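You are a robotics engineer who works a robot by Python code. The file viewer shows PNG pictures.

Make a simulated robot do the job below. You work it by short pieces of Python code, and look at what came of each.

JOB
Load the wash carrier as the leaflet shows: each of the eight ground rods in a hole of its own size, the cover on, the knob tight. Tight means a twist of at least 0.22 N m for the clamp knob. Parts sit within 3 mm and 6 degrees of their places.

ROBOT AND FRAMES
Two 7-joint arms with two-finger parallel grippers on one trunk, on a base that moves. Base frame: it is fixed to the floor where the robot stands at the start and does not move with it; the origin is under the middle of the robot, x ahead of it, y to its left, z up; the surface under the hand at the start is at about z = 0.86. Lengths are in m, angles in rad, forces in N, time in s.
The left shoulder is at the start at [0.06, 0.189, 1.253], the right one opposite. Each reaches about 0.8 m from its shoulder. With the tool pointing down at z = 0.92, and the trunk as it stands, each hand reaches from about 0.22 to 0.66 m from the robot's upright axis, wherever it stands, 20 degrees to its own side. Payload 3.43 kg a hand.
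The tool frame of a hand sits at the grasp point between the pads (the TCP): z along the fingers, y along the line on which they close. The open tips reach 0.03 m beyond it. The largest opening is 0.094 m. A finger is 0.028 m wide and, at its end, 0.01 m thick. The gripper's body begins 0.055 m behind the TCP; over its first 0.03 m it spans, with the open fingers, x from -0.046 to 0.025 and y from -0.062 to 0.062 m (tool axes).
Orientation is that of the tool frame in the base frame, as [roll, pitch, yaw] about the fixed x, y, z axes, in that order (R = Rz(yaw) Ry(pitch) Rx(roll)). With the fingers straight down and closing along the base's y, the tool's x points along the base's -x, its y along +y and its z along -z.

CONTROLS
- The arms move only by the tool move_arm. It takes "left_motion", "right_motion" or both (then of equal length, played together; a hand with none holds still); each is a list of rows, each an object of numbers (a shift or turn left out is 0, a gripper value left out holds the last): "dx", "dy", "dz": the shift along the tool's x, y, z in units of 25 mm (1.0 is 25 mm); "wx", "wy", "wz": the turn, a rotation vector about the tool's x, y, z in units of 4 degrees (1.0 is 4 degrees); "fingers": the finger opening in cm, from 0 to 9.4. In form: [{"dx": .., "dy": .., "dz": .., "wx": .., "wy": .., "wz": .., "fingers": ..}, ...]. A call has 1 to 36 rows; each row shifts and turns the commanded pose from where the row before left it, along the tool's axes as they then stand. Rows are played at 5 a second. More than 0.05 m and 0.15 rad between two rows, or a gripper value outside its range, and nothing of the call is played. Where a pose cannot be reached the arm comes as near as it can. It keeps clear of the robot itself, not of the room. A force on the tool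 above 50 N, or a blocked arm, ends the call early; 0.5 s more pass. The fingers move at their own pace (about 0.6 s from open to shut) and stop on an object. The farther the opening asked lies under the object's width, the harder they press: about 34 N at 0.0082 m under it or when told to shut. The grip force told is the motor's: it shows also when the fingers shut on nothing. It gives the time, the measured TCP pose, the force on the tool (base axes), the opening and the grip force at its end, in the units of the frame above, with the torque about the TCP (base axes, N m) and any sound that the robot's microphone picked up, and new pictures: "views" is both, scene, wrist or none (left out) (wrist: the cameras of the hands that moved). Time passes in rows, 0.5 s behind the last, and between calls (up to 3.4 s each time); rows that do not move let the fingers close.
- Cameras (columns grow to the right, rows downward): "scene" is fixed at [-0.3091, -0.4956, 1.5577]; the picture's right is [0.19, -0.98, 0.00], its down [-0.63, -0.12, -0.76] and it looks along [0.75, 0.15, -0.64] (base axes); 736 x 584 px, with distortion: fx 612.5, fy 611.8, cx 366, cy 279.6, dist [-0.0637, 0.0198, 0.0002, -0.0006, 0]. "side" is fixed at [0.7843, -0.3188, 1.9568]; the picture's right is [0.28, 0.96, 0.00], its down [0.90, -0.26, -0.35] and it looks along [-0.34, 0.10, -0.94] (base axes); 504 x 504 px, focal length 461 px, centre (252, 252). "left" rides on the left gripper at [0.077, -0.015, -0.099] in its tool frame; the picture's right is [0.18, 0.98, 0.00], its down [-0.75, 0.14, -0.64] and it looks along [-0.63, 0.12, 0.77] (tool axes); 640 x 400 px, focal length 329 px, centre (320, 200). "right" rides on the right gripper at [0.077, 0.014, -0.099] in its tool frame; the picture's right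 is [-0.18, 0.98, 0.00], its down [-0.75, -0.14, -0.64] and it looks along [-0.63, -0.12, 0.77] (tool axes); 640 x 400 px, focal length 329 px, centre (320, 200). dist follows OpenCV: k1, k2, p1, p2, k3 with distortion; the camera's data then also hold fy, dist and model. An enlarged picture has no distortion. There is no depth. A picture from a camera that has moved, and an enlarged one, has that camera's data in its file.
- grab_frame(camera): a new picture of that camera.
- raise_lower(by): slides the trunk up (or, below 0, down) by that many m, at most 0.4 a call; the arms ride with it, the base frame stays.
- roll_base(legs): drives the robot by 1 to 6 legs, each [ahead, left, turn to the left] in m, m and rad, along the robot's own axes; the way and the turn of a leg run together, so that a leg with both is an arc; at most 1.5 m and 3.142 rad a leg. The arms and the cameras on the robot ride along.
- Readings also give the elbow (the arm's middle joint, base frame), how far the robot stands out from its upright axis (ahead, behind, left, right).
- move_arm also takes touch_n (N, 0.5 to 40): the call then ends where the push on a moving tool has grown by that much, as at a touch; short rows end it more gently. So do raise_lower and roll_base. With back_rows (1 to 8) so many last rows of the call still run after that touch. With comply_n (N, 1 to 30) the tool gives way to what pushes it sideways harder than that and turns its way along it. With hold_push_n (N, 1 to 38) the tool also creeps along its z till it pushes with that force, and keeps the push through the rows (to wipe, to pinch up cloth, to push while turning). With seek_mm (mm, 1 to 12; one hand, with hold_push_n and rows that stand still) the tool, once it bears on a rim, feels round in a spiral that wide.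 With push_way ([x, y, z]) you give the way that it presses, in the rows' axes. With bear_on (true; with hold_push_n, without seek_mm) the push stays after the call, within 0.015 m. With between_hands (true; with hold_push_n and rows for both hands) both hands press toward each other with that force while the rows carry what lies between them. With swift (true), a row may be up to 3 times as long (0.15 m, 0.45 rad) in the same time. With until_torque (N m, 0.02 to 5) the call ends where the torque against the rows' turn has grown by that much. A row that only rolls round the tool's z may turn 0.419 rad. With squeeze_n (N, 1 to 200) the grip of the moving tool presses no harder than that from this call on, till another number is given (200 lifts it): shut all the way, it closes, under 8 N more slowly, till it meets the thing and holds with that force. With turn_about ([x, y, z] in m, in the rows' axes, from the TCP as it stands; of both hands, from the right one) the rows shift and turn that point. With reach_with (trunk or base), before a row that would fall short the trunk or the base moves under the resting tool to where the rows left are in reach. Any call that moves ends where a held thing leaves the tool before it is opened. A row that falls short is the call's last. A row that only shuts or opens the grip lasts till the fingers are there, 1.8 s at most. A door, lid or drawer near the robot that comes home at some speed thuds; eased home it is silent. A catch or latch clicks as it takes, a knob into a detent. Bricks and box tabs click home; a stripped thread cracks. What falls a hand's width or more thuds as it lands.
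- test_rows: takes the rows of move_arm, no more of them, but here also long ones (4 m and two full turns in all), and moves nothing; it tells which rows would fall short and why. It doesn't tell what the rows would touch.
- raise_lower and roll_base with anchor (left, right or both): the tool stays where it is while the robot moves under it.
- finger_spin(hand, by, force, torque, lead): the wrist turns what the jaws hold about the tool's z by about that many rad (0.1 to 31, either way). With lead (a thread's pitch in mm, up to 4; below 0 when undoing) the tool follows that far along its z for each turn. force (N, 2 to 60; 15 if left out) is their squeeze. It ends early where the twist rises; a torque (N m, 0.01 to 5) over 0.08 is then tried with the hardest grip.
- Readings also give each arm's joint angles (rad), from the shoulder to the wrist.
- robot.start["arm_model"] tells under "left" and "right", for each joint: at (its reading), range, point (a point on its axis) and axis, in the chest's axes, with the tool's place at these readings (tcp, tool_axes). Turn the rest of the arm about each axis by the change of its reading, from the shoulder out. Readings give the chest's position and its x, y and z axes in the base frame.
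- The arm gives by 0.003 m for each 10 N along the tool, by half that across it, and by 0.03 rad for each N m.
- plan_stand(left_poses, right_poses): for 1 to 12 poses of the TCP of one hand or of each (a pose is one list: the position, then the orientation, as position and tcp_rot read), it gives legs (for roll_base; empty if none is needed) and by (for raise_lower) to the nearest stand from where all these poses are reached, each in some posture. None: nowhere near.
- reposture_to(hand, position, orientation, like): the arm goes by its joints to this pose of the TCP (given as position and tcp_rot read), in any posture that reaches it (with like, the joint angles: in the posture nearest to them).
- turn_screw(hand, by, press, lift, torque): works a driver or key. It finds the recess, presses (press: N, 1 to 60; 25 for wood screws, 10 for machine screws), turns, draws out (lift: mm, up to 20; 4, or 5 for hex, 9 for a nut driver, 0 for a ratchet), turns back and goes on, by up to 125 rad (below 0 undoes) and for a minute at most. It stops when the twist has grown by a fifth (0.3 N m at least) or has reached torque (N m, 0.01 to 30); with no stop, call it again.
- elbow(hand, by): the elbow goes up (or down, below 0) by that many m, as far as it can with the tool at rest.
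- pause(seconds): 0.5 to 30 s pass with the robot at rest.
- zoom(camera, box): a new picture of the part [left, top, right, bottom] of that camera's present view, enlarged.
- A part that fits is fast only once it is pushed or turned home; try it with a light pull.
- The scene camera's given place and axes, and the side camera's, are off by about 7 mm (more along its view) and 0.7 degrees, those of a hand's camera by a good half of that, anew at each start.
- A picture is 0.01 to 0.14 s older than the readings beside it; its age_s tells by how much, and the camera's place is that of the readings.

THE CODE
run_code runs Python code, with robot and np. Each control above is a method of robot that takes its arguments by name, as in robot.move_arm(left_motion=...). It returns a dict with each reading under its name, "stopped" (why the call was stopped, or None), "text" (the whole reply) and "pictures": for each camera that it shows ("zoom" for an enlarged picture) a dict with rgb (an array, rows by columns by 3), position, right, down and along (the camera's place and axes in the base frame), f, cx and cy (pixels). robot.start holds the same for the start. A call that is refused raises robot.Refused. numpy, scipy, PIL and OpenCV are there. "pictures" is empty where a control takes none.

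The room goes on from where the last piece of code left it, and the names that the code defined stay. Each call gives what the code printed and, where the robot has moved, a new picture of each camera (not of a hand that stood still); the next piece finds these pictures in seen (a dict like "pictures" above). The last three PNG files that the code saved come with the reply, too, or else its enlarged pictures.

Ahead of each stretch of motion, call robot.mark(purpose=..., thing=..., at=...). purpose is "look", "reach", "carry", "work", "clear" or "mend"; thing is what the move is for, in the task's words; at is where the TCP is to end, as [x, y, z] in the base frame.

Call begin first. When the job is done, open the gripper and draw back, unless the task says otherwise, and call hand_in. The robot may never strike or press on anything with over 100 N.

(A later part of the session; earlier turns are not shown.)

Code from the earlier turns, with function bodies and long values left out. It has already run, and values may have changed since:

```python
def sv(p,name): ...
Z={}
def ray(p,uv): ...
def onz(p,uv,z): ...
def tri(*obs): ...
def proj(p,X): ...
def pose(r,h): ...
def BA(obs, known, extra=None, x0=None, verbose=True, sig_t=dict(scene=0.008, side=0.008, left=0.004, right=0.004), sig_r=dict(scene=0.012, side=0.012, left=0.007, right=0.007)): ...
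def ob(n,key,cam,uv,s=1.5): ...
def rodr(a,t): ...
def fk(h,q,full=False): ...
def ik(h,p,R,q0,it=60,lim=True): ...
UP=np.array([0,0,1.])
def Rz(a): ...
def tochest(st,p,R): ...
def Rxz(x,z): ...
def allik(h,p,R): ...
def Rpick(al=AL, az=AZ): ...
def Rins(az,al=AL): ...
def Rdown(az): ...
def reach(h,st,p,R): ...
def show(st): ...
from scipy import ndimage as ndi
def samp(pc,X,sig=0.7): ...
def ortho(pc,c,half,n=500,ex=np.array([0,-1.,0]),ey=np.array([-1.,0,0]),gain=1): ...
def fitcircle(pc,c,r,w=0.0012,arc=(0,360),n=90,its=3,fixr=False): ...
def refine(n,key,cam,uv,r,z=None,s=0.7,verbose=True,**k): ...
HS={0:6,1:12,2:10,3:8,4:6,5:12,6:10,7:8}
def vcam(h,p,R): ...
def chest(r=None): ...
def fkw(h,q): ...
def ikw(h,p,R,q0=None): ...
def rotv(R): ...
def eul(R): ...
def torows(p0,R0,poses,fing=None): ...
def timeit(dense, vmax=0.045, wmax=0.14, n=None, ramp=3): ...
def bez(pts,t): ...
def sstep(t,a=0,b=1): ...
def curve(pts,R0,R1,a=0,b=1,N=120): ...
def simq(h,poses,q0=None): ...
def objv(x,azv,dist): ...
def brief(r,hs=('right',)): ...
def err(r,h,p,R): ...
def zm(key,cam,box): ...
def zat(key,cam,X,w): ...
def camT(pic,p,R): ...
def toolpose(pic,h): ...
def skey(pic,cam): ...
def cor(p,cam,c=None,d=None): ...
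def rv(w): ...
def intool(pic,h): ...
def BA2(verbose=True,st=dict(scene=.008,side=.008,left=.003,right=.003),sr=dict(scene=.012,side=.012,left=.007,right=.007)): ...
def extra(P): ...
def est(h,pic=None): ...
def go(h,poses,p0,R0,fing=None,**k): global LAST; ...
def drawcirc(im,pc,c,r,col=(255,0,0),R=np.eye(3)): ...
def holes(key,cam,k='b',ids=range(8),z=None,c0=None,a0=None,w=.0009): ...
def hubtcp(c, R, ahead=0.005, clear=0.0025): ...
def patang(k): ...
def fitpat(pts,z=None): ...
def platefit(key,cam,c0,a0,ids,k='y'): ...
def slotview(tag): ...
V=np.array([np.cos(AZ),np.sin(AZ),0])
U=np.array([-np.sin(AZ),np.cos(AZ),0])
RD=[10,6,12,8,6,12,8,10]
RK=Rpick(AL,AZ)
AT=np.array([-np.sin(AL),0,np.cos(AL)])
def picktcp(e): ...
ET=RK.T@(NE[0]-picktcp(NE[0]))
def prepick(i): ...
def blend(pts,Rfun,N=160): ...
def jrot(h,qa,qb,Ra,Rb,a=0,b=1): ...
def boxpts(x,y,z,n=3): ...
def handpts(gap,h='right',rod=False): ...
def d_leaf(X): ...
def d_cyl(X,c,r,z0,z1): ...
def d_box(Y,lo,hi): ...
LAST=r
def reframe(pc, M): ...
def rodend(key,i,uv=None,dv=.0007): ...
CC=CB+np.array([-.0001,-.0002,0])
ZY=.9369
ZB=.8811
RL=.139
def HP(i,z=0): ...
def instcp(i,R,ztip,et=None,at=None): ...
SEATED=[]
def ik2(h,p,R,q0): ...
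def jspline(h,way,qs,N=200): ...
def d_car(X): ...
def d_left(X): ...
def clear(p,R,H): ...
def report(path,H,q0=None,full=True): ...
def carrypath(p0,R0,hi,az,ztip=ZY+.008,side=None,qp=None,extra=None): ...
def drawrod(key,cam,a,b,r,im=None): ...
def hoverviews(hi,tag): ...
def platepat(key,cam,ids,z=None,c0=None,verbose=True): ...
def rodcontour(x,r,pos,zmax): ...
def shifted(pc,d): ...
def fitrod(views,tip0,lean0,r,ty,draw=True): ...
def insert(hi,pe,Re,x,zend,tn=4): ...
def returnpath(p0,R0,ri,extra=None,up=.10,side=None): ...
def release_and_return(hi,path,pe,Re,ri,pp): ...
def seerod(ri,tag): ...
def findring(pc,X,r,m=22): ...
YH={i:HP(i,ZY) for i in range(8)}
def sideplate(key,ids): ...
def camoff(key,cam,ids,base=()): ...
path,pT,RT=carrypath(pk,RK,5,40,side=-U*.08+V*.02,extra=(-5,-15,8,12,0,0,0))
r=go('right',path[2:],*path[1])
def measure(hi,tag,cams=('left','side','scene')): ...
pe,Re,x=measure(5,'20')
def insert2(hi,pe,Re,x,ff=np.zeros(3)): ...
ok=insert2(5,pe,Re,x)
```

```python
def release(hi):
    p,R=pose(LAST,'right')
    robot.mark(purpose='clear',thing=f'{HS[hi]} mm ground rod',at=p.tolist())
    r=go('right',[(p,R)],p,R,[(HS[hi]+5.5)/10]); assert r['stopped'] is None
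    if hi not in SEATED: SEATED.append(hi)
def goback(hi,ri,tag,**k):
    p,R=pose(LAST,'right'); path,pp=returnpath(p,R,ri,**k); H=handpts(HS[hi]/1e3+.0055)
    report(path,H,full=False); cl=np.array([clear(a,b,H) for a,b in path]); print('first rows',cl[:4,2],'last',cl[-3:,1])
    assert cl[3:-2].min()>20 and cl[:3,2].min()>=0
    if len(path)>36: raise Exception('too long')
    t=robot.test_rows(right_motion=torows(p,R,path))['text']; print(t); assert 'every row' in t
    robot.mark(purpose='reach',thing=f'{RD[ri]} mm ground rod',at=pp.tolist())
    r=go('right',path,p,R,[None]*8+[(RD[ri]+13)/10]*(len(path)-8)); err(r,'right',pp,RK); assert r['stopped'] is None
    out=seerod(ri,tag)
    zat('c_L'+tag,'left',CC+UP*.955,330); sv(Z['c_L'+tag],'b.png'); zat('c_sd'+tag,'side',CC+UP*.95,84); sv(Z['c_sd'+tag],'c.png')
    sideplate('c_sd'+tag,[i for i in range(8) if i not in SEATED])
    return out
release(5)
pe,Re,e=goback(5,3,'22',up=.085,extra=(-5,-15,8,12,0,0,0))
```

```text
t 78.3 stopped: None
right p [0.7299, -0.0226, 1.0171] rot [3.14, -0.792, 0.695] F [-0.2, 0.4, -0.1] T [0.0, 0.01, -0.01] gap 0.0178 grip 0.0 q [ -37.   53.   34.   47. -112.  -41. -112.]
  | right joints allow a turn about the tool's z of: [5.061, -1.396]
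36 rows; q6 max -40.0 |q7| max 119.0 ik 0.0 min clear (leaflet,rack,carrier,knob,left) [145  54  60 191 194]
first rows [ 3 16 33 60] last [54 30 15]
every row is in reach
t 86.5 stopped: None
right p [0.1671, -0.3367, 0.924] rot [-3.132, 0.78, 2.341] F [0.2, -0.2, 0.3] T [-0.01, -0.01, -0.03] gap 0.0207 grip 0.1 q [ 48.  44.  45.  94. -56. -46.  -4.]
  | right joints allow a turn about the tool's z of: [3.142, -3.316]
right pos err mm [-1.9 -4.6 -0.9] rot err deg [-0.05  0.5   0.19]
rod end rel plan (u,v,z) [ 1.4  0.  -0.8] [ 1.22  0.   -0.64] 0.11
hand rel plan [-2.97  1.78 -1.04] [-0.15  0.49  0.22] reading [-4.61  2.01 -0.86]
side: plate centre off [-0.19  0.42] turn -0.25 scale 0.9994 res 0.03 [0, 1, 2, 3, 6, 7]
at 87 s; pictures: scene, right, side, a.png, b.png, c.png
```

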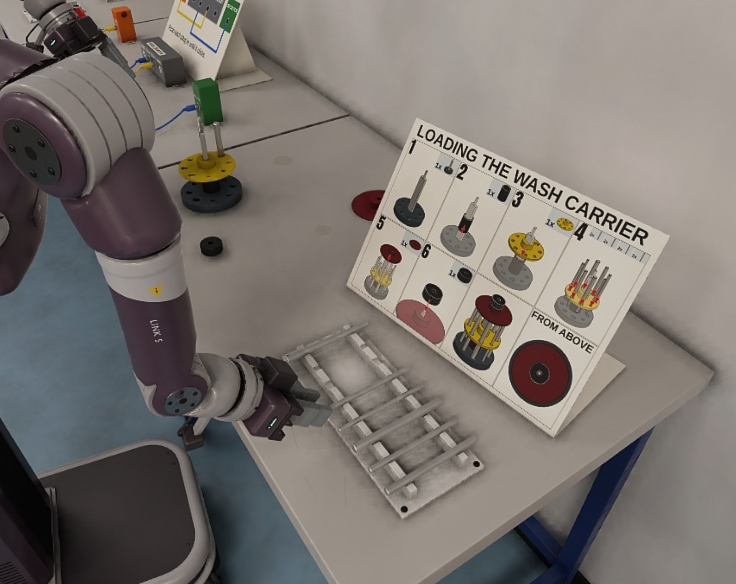

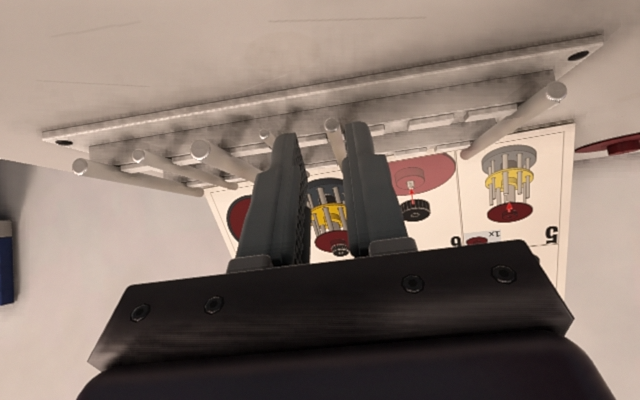

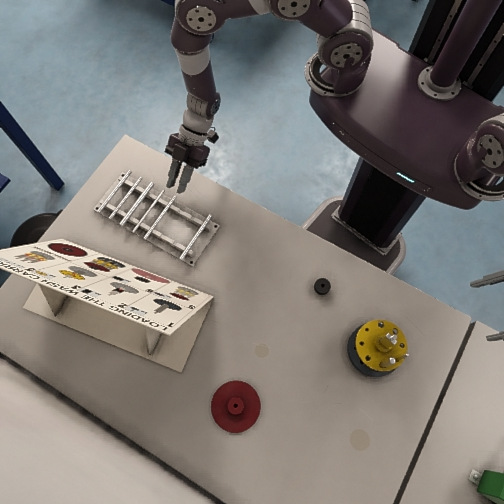

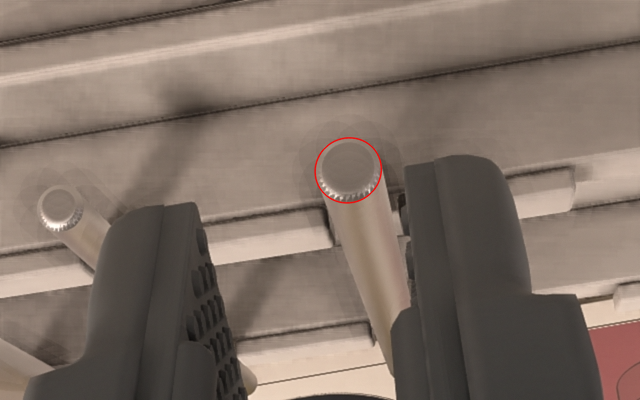

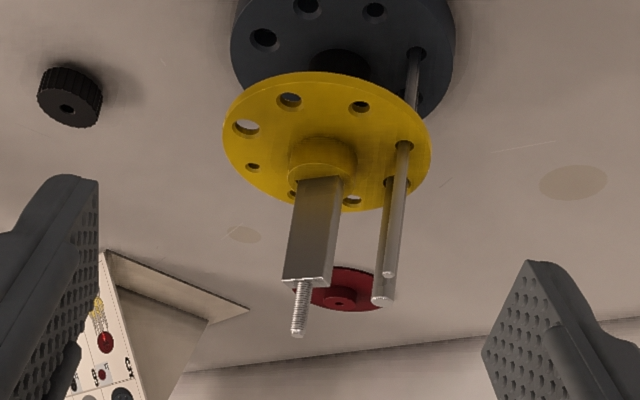

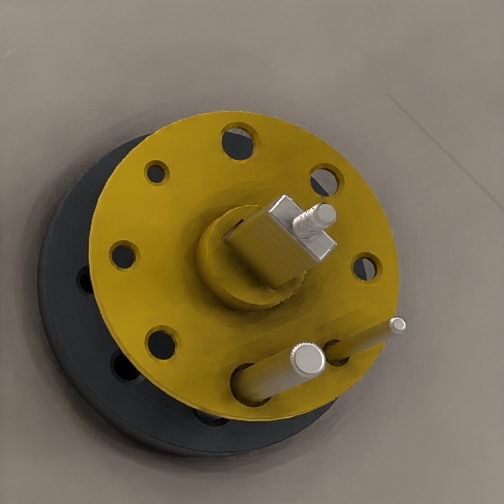

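```python
def pick_and_carry(ri,hi,az,pe,Re,e,side,extra,tag,dry=False):
    pk=picktcp(e); c1=pe+(pk-pe)*.3; c1=c1+U*((pk-c1)@U)
    app=timeit(curve([pe,c1,pk],Re,RK,0,.6),vmax=.014,ramp=2)
    path,pT,RT=carrypath(pk,RK,hi,az,side=side,extra=extra,ztip=ZY+.007); H=handpts(RD[ri]/1e3,rod=True)
    assert RD[ri]==HS[hi] and hi not in SEATED
    report(path,H,full=False); cl=np.array([clear(a,b,H) for a,b in path]); print('carrier clearance, last rows',cl[-8:,2],'left',cl[-1,4])
    seat=(instcp(hi,RT,ZB-.014),RT); print('seat',clear(*seat,handpts(RD[ri]/1e3+.0055)))
    t=robot.test_rows(right_motion=torows(pe,Re,[app[-1]]+path[1::2]+[(pT,RT),seat]))['text']; print(t)
    if dry: return
    assert 'every row' in t and cl[3:-2].min()>=15 and len(path)<=36
    robot.mark(purpose='reach',thing=f'{RD[ri]} mm ground rod',at=pk.tolist())
    r=go('right',app+[app[-1]],pe,Re,[(RD[ri]+12)/10]*len(app)+[0]); err(r,'right',pk,RK)
    assert r['stopped'] is None and RD[ri]/1e3-.0025<r['right_finger_gap']<RD[ri]/1e3+.0005 and np.linalg.norm(r['right_contact_force'])<8
    robot.mark(purpose='carry',thing=f'{RD[ri]} mm ground rod',at=pT.tolist())
    r=go('right',path,pk,RK); err(r,'right',pT,RT); assert r['stopped'] is None
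    out=measure(hi,tag); sv(Z['h_left'+tag],'b.png'); return out
pe,Re,x=pick_and_carry(3,3,15,pe,Re,e,-U*.05-V*.065,(-5,-15,8,12,0,0,0),'23')
```

```text
32 rows; q6 max -18.0 |q7| max 142.0 ik 0.0 min clear (leaflet,rack,carrier,knob,left) [92 77 36 98 95]
carrier clearance, last rows [71 62 53 44 39 36 21  7] left 85
seat [350 400   7 174  68]
every row is in reach
t 88.1 stopped: None
right p [0.187, -0.3492, 0.8992] rot [3.141, 0.787, 2.326] F [0.2, 0.3, -0.3] T [-0.05, -0.06, 0.0] gap 0.0066 grip 34.2 q [ 44.  49.  45.  88. -52. -46.  -2.]
  | right joints allow a turn about the tool's z of: [3.142, -3.316]
right pos err mm [ 0.  -0.  -0.3] rot err deg [-0.05 -0.08 -0.26]
t 95.0 stopped: None
right p [0.703, 0.0396, 1.0913] rot [3.139, -0.789, 0.265] F [0.5, 0.2, -0.9] T [-0.01, 0.05, 0.01] gap 0.0067 grip 34.1 q [ -50.   22.   50.   67.  -81.  -16. -116.]
  | right joints allow a turn about the tool's z of: [5.411, -1.92]
right pos err mm [ 1.9  1.5 -0.2] rot err deg [-0.05 -0.23  0.08]
h_R23 plate {6: [1.4, -0.9], 7: [1.7, -0.8]} base {}
by hand pose: tip [1.83 1.23 8.66] lean deg [-0.05  0.11]
h_left23 plate {0: [0.5, 1.6], 1: [0.6, 1.5], 2: [0.4, 1.3], 6: [0.0, 1.6]} base {1: [0.7, 1.4], 3: [0.4, 1.5]}
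h_scene23 plate {0: [0.1, 0.2], 1: [0.2, 0.1], 2: [0.3, 0.0], 6: [0.2, 0.2], 7: [0.2, 0.1]} base {}
by outline:   tip [1.55 1.04 8.33] lean deg [-0.31  0.04] | plate hole [-0.01  0.36]
at 95 s; pictures: scene, right, side, a.png, b.png
```

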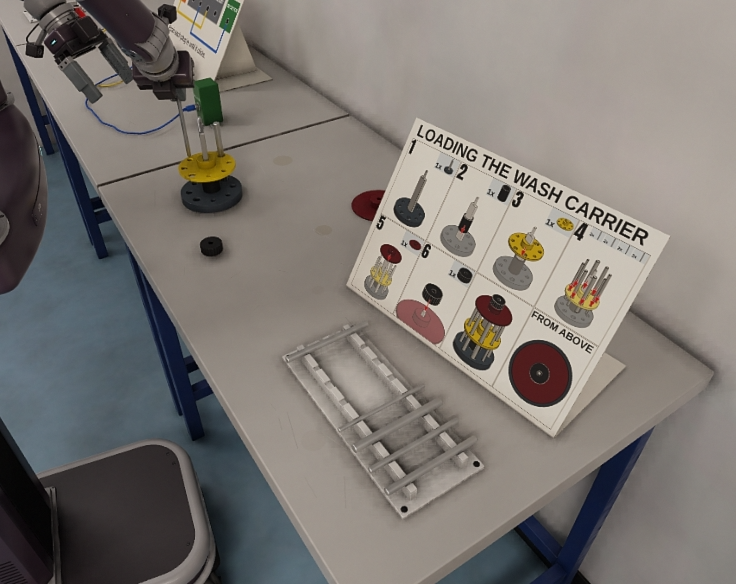

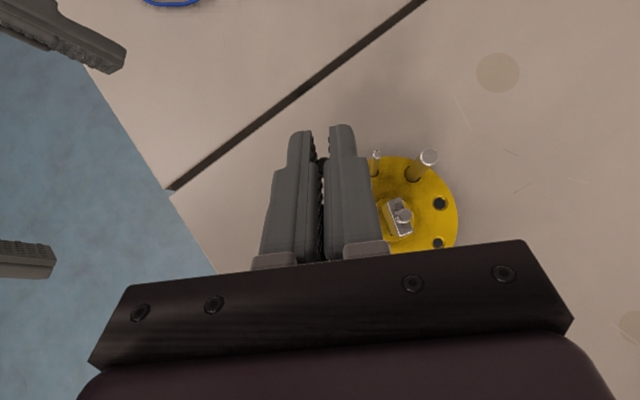

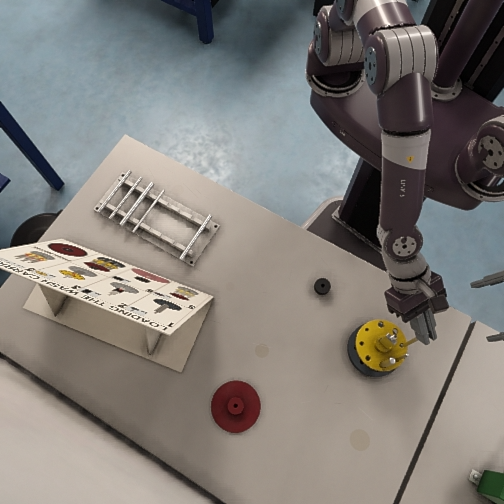

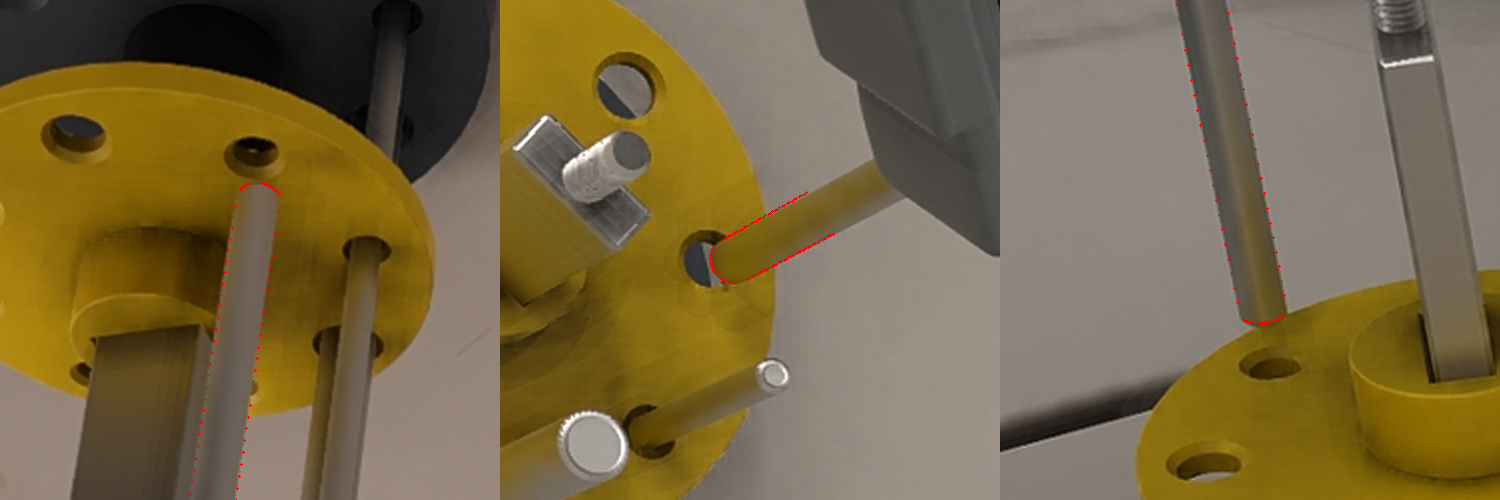

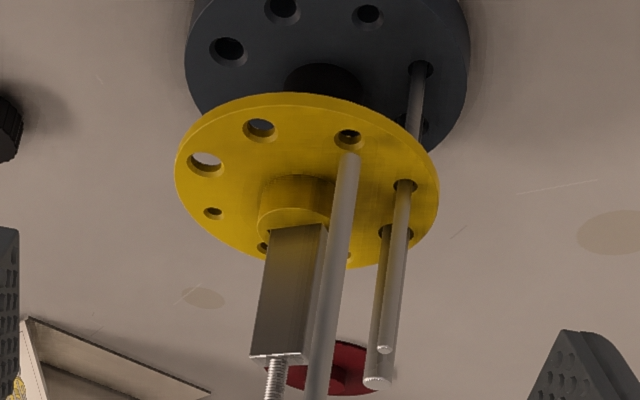

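```python
def insert2(hi,pe,Re,x,ff=np.zeros(3)):
    ax=np.array([x[3],x[4],1.]); ax/=np.linalg.norm(ax); R1=rv(np.cross(ax,UP))@Re
    tt=Re.T@(x[:3]-pe); z0=x[2]; mid=(YH[hi]-HP(hi,ZY))*.6
    pr0,Rr0=pose(LAST,'right')
    def where(r):
        p1,Rr1=pose(r,'right'); Rn=Rr1@Rr0.T@Re; return pe+(p1-pr0)+Rn@tt,Rr1@Rr0.T@ax
    poses=[(HP(hi,max(z0-.005,min(z0-.001,ZY+.003)))+mid+ff*.3-R1@tt,R1),(HP(hi,ZY-.02)+mid*.7+ff*.8-R1@tt,R1),(HP(hi,ZB+.007)+mid*.5+ff-R1@tt,R1)]
    robot.mark(purpose='carry',thing=f'{HS[hi]} mm ground rod',at=(HP(hi,ZB-.013)-R1@tt).tolist())
    r=go('right',poses,pe,Re,touch_n=5); tip,a=where(r)
    print('tip rel base hole',np.round((tip-HP(hi,ZB))*1e3,1),'lean',np.round(np.degrees(a[:2]),2))
    if r['stopped']: return False
    p1=tip-R1@tt; c=HP(hi,tip[2])+mid*.5-(tip+a*.06-UP*.06); c[2]=0; c*=.8
    print('trim',np.round(c*1e3,1))
    poses=[(p1+c-UP*.004,R1),(p1+c+UP*(ZB-.015-tip[2]),R1)]
    r=go('right',poses,p1,R1,touch_n=7); tip,a=where(r)
    print('tip rel base hole',np.round((tip-HP(hi,ZB))*1e3,1),'lean',np.round(np.degrees(a[:2]),2))
    return tip[2]<ZB-.0105
ok=insert2(3,pe,Re,x,np.array([-.0012,0,0])); print(ok)
zat('i_L24','left',CC+UP*.945,330); sv(Z['i_L24'],'a.png')
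```

```text
t 98.2 stopped: None
right p [0.7008, 0.0376, 1.0339] rot [3.141, -0.786, 0.259] F [-0.2, 0.1, -0.9] T [0.01, -0.02, 0.01] gap 0.0067 grip 34.0 q [ -50.   26.   62.   54.  -72.  -16. -125.]
  | right joints allow a turn about the tool's z of: [5.76, -1.745]
tip rel base hole [-1.1 -0.9  6.7] lean [-0.12  0.01]
trim [1.  0.8 0. ]
t 99.5 stopped: None
right p [0.7005, 0.0378, 1.0145] rot [-3.138, -0.79, 0.258] F [0.2, 0.1, 3.3] T [0.05, -0.06, 0.0] gap 0.0067 grip 33.5 q [ -49.   28.   65.   50.  -69.  -17. -127.]
  | right joints allow a turn about the tool's z of: [5.76, -1.745]
tip rel base hole [ -1.   -0.1 -12.7] lean [-0.3  -0.21]
True
at 100 s; pictures: scene, right, side, a.png
```

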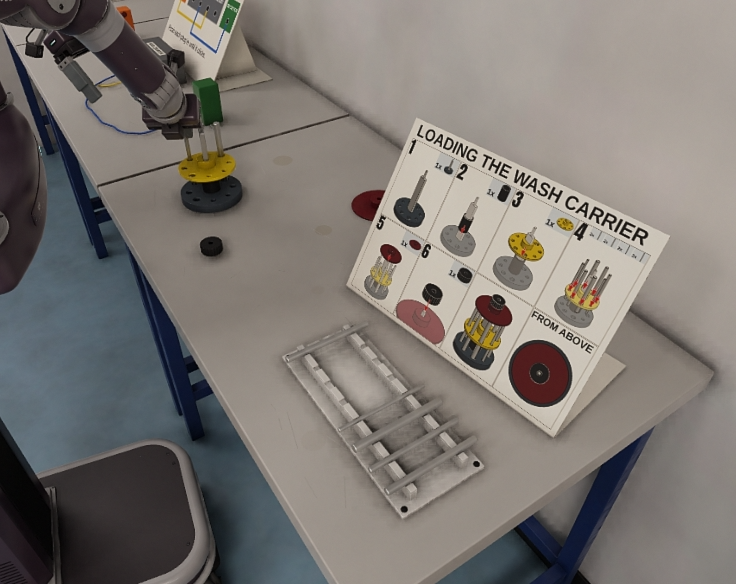

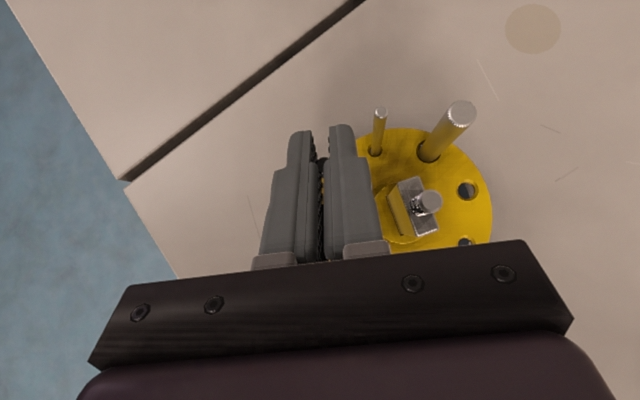

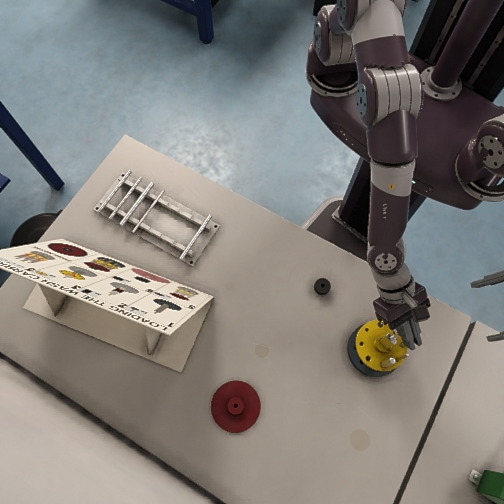

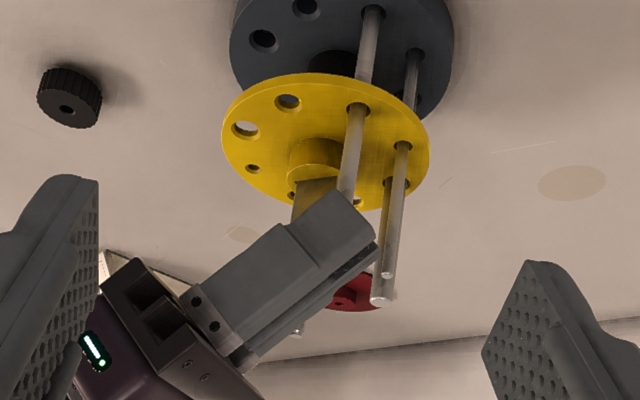

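```python
release(3)
pe,Re,e=goback(3,0,'25',up=.09,side=-U*.07-V*.04,extra=(-5,-15,8,12,0,0,0))
```

```text
t 100.2 stopped: None
right p [0.7009, 0.0387, 1.013] rot [-3.137, -0.78, 0.257] F [-0.3, -0.6, -0.3] T [-0.01, 0.0, 0.01] gap 0.0135 grip 0.1 q [ -49.   28.   64.   50.  -70.  -17. -127.]
  | right joints allow a turn about the tool's z of: [5.76, -1.745]
34 rows; q6 max -21.0 |q7| max 156.0 ik 0.0 min clear (leaflet,rack,carrier,knob,left) [225  55  51 152 120]
first rows [ 2 15 31 51] last [55 30 15]
every row is in reach
t 108.1 stopped: None
right p [0.2481, -0.2578, 0.9266] rot [3.14, 0.783, 2.332] F [0.4, -0.2, 1.0] T [-0.01, -0.01, -0.02] gap 0.0227 grip 0.0 q [ 32.  32.  66.  96. -35. -56. -11.]
  | right joints allow a turn about the tool's z of: [3.316, -2.967]
right pos err mm [ 0.8 -0.1  0.7] rot err deg [0.14 0.05 0.13]
rod end rel plan (u,v,z) [ 1.   0.  -1.2] [ 0.9   0.   -1.26] 0.1
hand rel plan [ 1.3  -1.06 -0.04] [ 0.01 -0.02  0.19] reading [0.46 0.64 0.74]
side: plate centre off [-0.05  0.33] turn 0.36 scale 0.9997 res 0.04 [0, 1, 2, 6, 7]
at 108 s; pictures: scene, right, side, a.png, b.png, c.png
```

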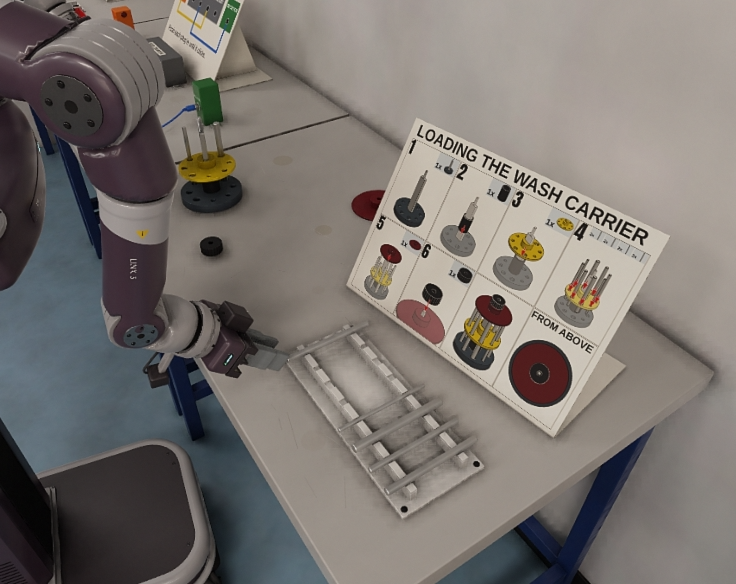

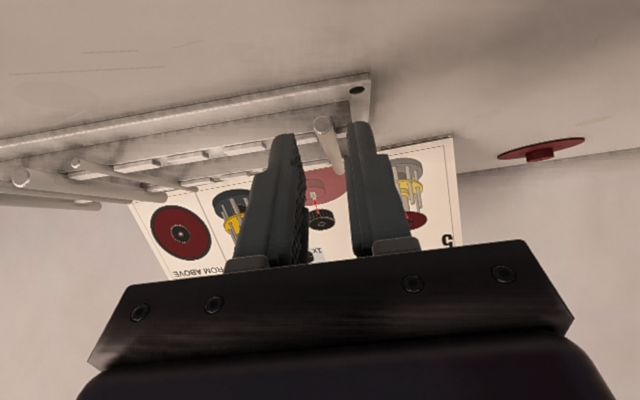

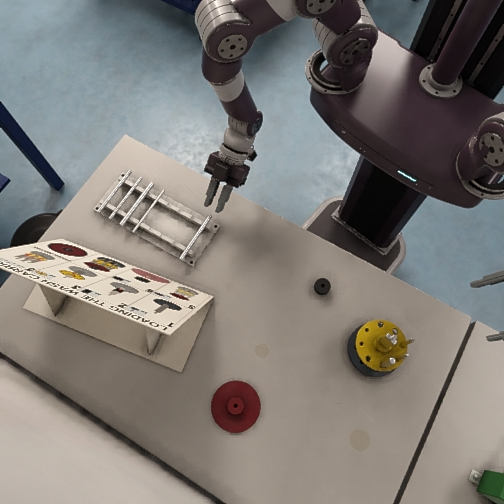

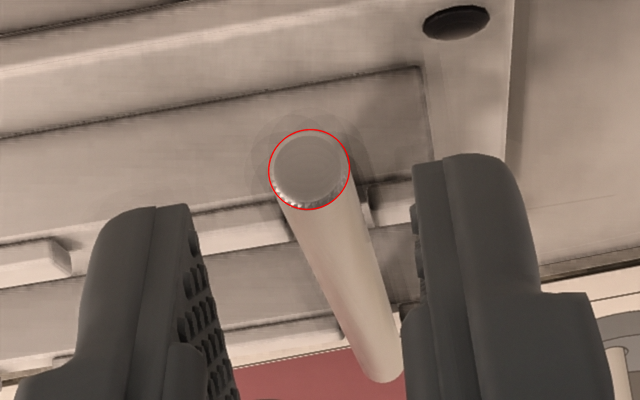

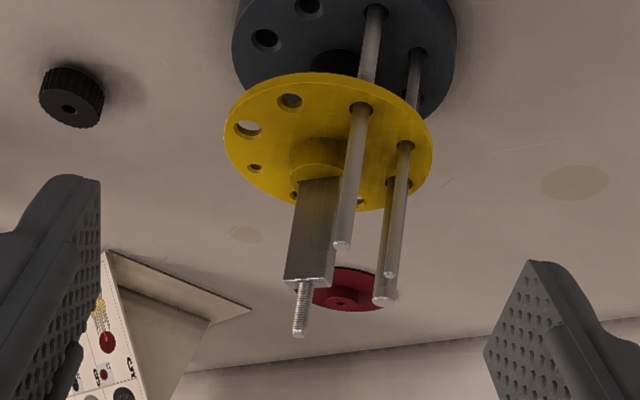

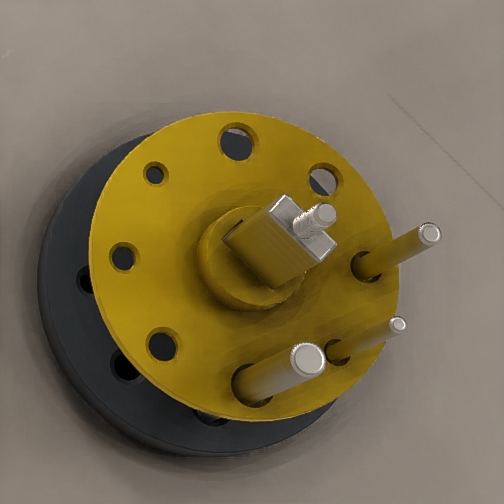

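```python
pe,Re,x=pick_and_carry(0,6,22,pe,Re,e,-U*.07+V*.01,(-5,-15,8,12,0,0,0),'26')
```

```text
33 rows; q6 max -28.0 |q7| max 123.0 ik 0.0 min clear (leaflet,rack,carrier,knob,left) [ 86  82  36 118 196]
carrier clearance, last rows [62 55 49 44 40 36 21  7] left 167
seat [255 357   6 161 155]
every row is in reach
t 110.6 stopped: None
right p [0.2648, -0.2778, 0.9021] rot [3.141, 0.786, 2.33] F [2.0, 2.4, -0.3] T [0.04, 0.0, 0.06] gap 0.0089 grip 33.9 q [ 28.  38.  64.  90. -32. -55.  -8.]
  | right joints allow a turn about the tool's z of: [3.142, -2.967]
right pos err mm [-0.2 -2.8  2.2] rot err deg [-0.01 -0.04 -0.03]
t 117.6 stopped: None
right p [0.7072, -0.048, 1.0923] rot [3.14, -0.79, 0.382] F [-0.8, 0.0, -0.4] T [-0.01, 0.0, -0.03] gap 0.0089 grip 34.1 q [ -37.   29.   46.   60. -104.  -29. -106.]
  | right joints allow a turn about the tool's z of: [5.061, -1.745]
right pos err mm [-0.  -3.5  0.8] rot err deg [ 0.04 -0.27 -0.18]
h_R26 plate {2: [0.3, -1.0], 7: [3.4, 1.5]} base {}
by hand pose: tip [-2.02 -4.84  7.48] lean deg [-0.2  -0.06]
h_left26 plate {0: [0.5, 1.6], 1: [0.7, 1.6], 2: [0.5, 1.3], 7: [0.5, 1.9]} base {}
h_scene26 plate {0: [0.2, 0.0], 1: [0.2, 0.0], 2: [0.2, -0.0], 7: [0.2, 0.0]} base {}
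by outline:   tip [ 0.62 -3.83  6.1 ] lean deg [-0.74 -0.28] | plate hole [0.2  0.46]
at 118 s; pictures: scene, right, side, a.png, b.png
```

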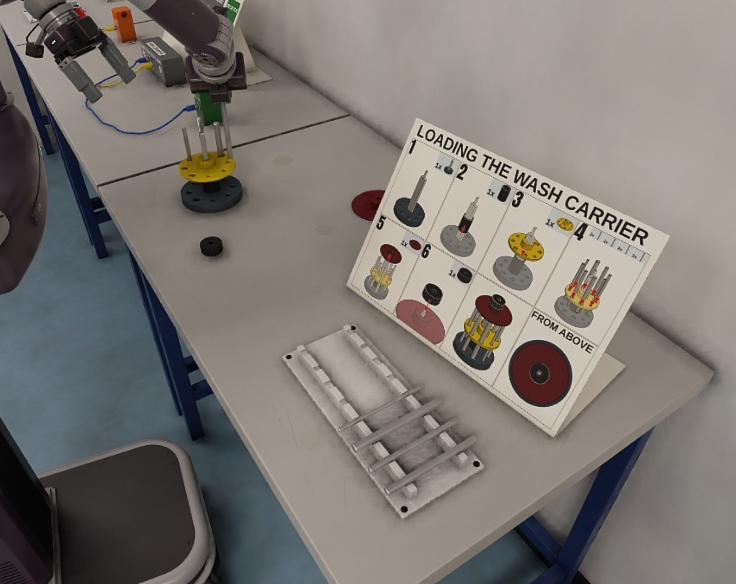

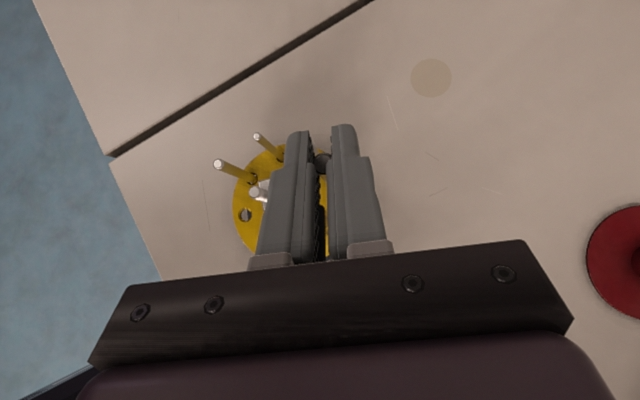

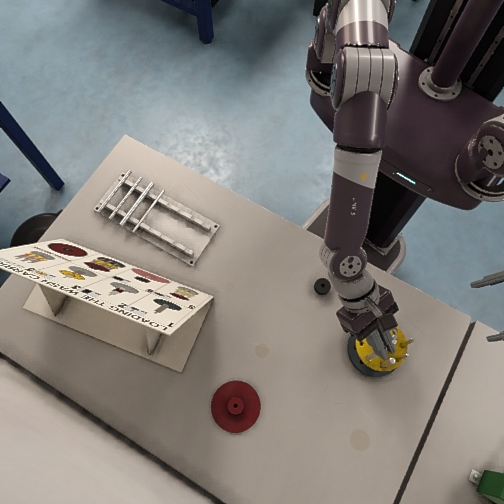

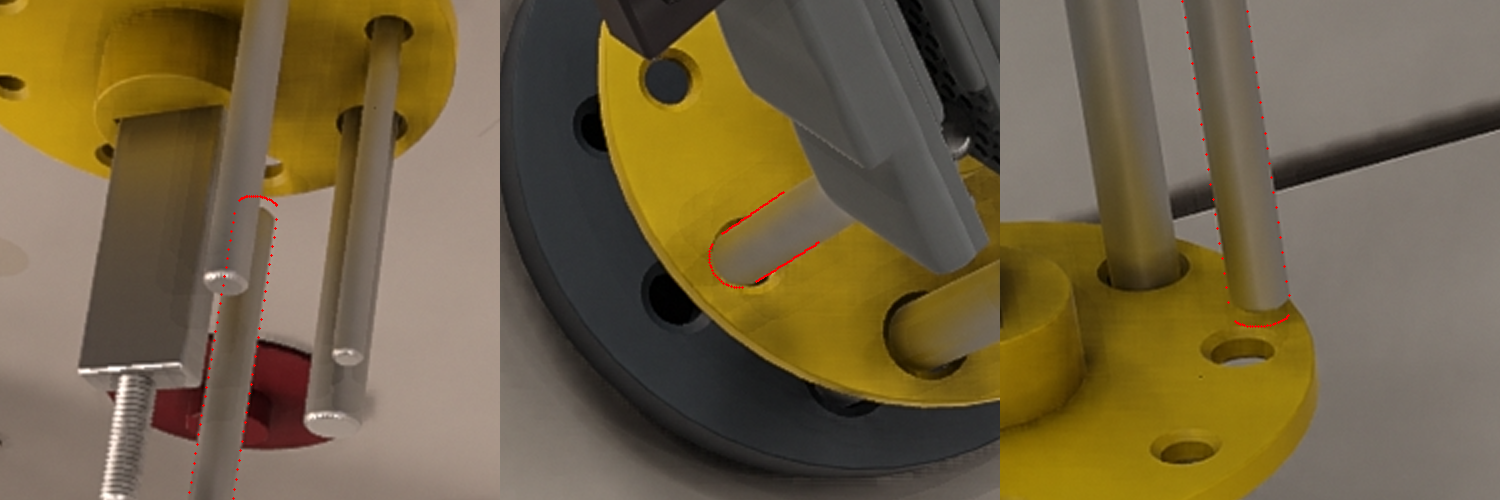

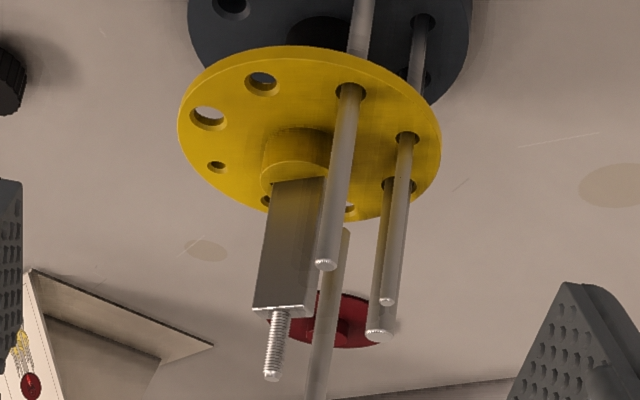

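```python
def rodscore(views,x,r):
    tot=0
    for pc,zmax in views:
        X,N=rodcontour(x,r,pc['position'],zmax); uv=proj(pc,X); T=np.gradient(uv,axis=0)
        for k in (35,71): T[k]=T[k-1]; T[k+1]=T[k+2]
        nn=np.stack([T[:,1],-T[:,0]],1); nn/=np.linalg.norm(nn,axis=1)[:,None]; g=ndi.gaussian_filter(pc['rgb'].astype(np.float32),(.8,.8,0))
        I=[np.stack([ndi.map_coordinates(g[...,c],[Q[:,1],Q[:,0]],order=1,mode='nearest') for c in range(3)],-1) for Q in (uv+nn,uv-nn)]
        G=np.sqrt(np.linalg.norm(I[0]-I[1],axis=1)); tot+=G[:72].mean()+G[72:].mean()
    return tot
def measure(hi,tag,cams=('left','side','scene')):
    free=[i for i in range(8) if i!=hi and i not in SEATED]
    pe,Re=est('right'); pr,Rr=pose(LAST,'right'); pe=(pe+pr)/2
    tip=pe+Re@(ET+RL*AT); ax=-(Re@AT)
    print('by hand pose: tip',np.round((tip-HP(hi,ZY))*1e3,2),'lean deg',np.round(np.degrees(ax[:2]),2))
    views=[]
    for cam in cams:
        w,zm_=dict(left=(260,.085),side=(84,.05),scene=(123,.1))[cam]; k='h_'+cam+tag
        zat(k,cam,(HP(hi)+CC)/2+UP*(.945 if cam=='left' else .96),w)
        d=0 if cam=='side' else camoff(k,cam,free,[i for i in (1,) if i not in SEATED] if cam=='left' else ())
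        if cam=='scene' and np.linalg.norm(d)>.001: d=np.array([.0002,0,0])
        views.append((shifted(cor(Z[k],cam),d),zm_))
    best=[]
    for dz in (-.002,0,.002,.004):
        for dx in (-.001,.001):
            t0=tip+[dx,0,dz]; x=fitrod(views,t0,ax[:2]/ax[2],HS[hi]/2e3,Re[:,1],draw=False); best.append((rodscore(views,x,HS[hi]/2e3),x,t0))
    best.sort(key=lambda b:-b[0]); print([(round(b[0],1),np.round((b[1][:3]-HP(hi,ZY))*1e3,1).tolist()) for b in best[:4]])
    x=fitrod(views,best[0][1][:3],ax[:2]/ax[2],HS[hi]/2e3,Re[:,1])
    print('by outline:   tip',np.round((x[:3]-HP(hi,ZY))*1e3,2),'lean deg',np.round(np.degrees(x[3:]),2),'| plate hole',np.round((YH[hi]-HP(hi,ZY))[:2]*1e3,2))
    return pe,Re,x
pe,Re,x=measure(6,'26')
```

```text
by hand pose: tip [ 0.19 -3.95  7.66] lean deg [-0.2  -0.06]
h_left26 plate {0: [0.5, 1.6], 1: [0.7, 1.6], 2: [0.5, 1.3], 7: [0.1, 2.3]} base {}
h_scene26 plate {0: [0.2, 0.0], 1: [0.2, -0.0], 2: [0.2, -0.0], 7: [0.2, 0.0]} base {}
[(np.float32(32.6), [0.6, -4.0, 9.0]), (np.float32(32.5), [0.6, -4.0, 9.0]), (np.float32(32.5), [0.6, -4.0, 9.0]), (np.float32(32.5), [0.6, -4.0, 9.0])]
by outline:   tip [ 0.59 -3.98  9.  ] lean deg [-0.63 -0.15] | plate hole [0.2  0.46]
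at 118 s; pictures: a.png
```

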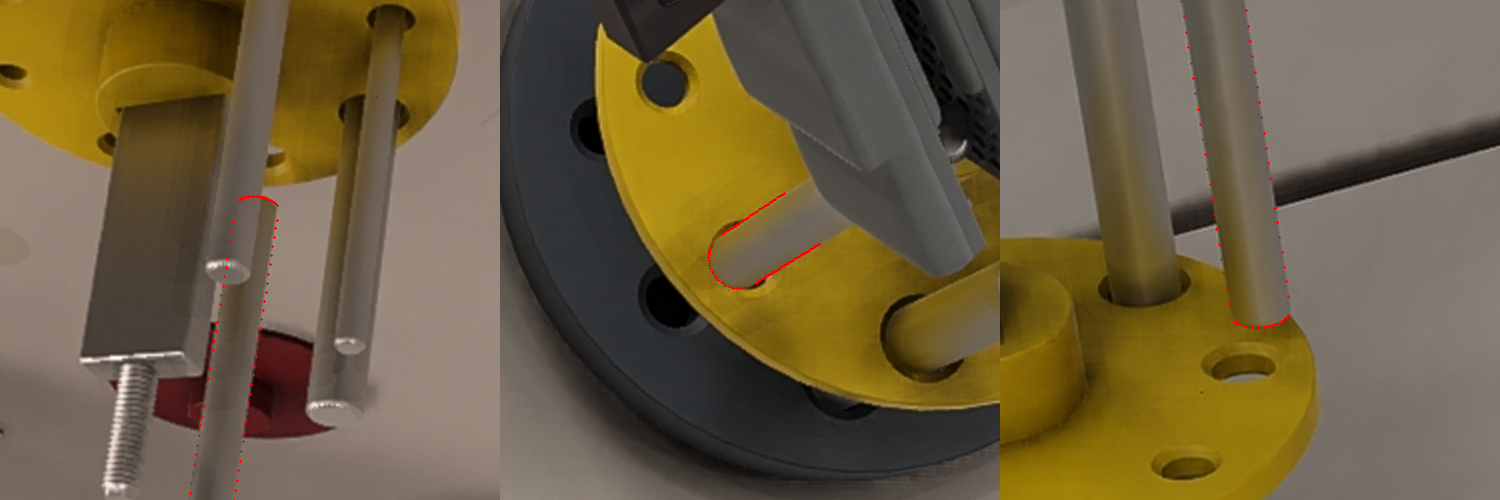

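```python
ok=insert2(6,pe,Re,x,np.array([-.0005,0,0])); print(ok)
zat('i_L27','left',CC+UP*.945,330); sv(Z['i_L27'],'a.png')
```

```text
t 120.6 stopped: None
right p [0.7062, -0.0456, 1.034] rot [-3.139, -0.781, 0.379] F [0.1, 1.5, -1.3] T [0.0, 0.0, -0.01] gap 0.0089 grip 34.0 q [ -37.   36.   50.   54.  -97.  -28. -114.]
  | right joints allow a turn about the tool's z of: [5.236, -1.571]
tip rel base hole [-1.8 -1.7  6.4] lean [-0.09 -0.11]
trim [1.6 1.5 0. ]
t 121.8 stopped: None
right p [0.7092, -0.0431, 1.0157] rot [3.139, -0.774, 0.382] F [-0.2, -0.5, 2.9] T [-0.06, -0.01, 0.02] gap 0.0089 grip 34.0 q [ -38.   39.   51.   51.  -96.  -27. -115.]
  | right joints allow a turn about the tool's z of: [5.411, -1.571]
tip rel base hole [  0.5  -0.1 -12. ] lean [0.2  0.23]
True
at 122 s; pictures: scene, right, side, a.png
```

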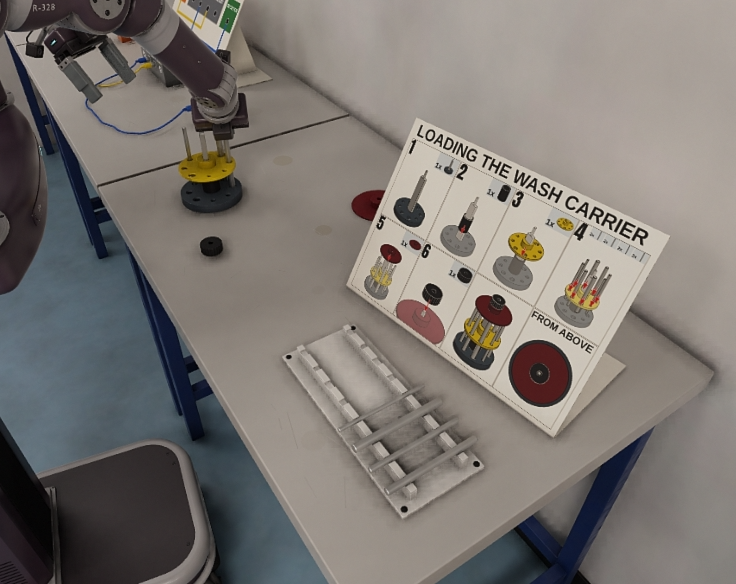

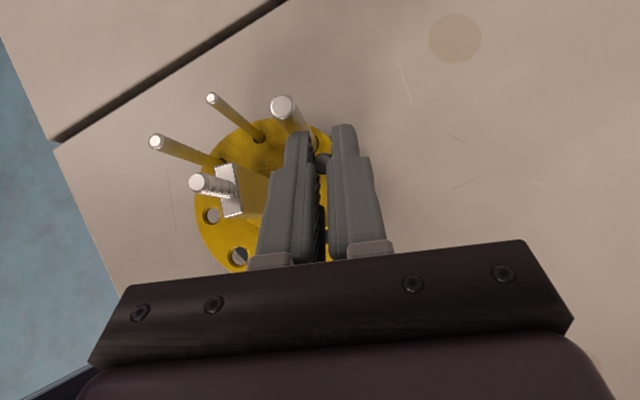

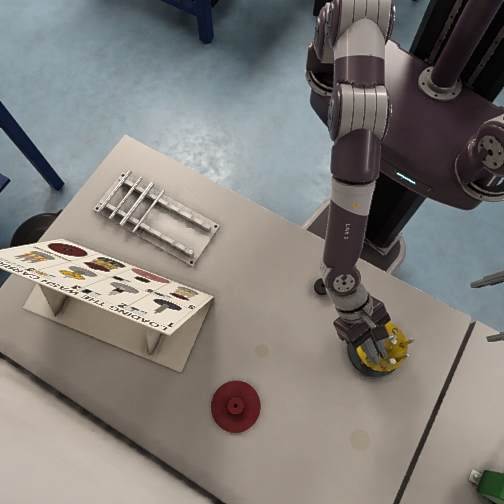

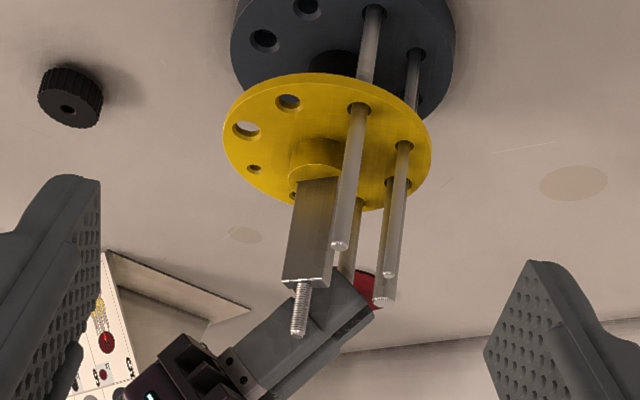

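```python
release(6)
pe,Re,e=goback(6,6,'28',up=.075,side=-U*.08,extra=(-5,-15,8,12,0,0,0))
```

```text
t 122.6 stopped: None
right p [0.7082, -0.0427, 1.0147] rot [3.14, -0.776, 0.383] F [-0.7, 0.3, 0.2] T [0.01, 0.0, 0.0] gap 0.0159 grip 0.1 q [ -38.   39.   51.   50.  -95.  -27. -116.]
  | right joints allow a turn about the tool's z of: [5.411, -1.571]
34 rows; q6 max -28.0 |q7| max 134.0 ik 0.0 min clear (leaflet,rack,carrier,knob,left) [136  55  84 194 228]
first rows [ 2 20 51 84] last [55 30 15]
every row is in reach
t 129.8 stopped: None
right p [0.0892, -0.4055, 0.9225] rot [3.139, 0.788, 2.328] F [0.5, 0.0, 0.6] T [-0.03, -0.02, 0.02] gap 0.0206 grip 0.0 q [ 57.  56.  30.  82. -79. -42.  17.]
  | right joints allow a turn about the tool's z of: [2.793, -3.84]
right pos err mm [-1.6  1.  -2.4] rot err deg [-0.04 -0.18 -0.06]
rod end rel plan (u,v,z) [ 1.9  0.  -0.4] [ 1.75  0.   -0.37] 0.07
hand rel plan [ 1.42 -0.25 -2.33] [-0.14 -0.3  -0.02] reading [-0.47 -1.79 -2.36]
side: plate centre off [0.17 0.36] turn 0.77 scale 0.9996 res 0.03 [0, 1, 2, 7]
at 130 s; pictures: scene, right, side, a.png, b.png, c.png
```

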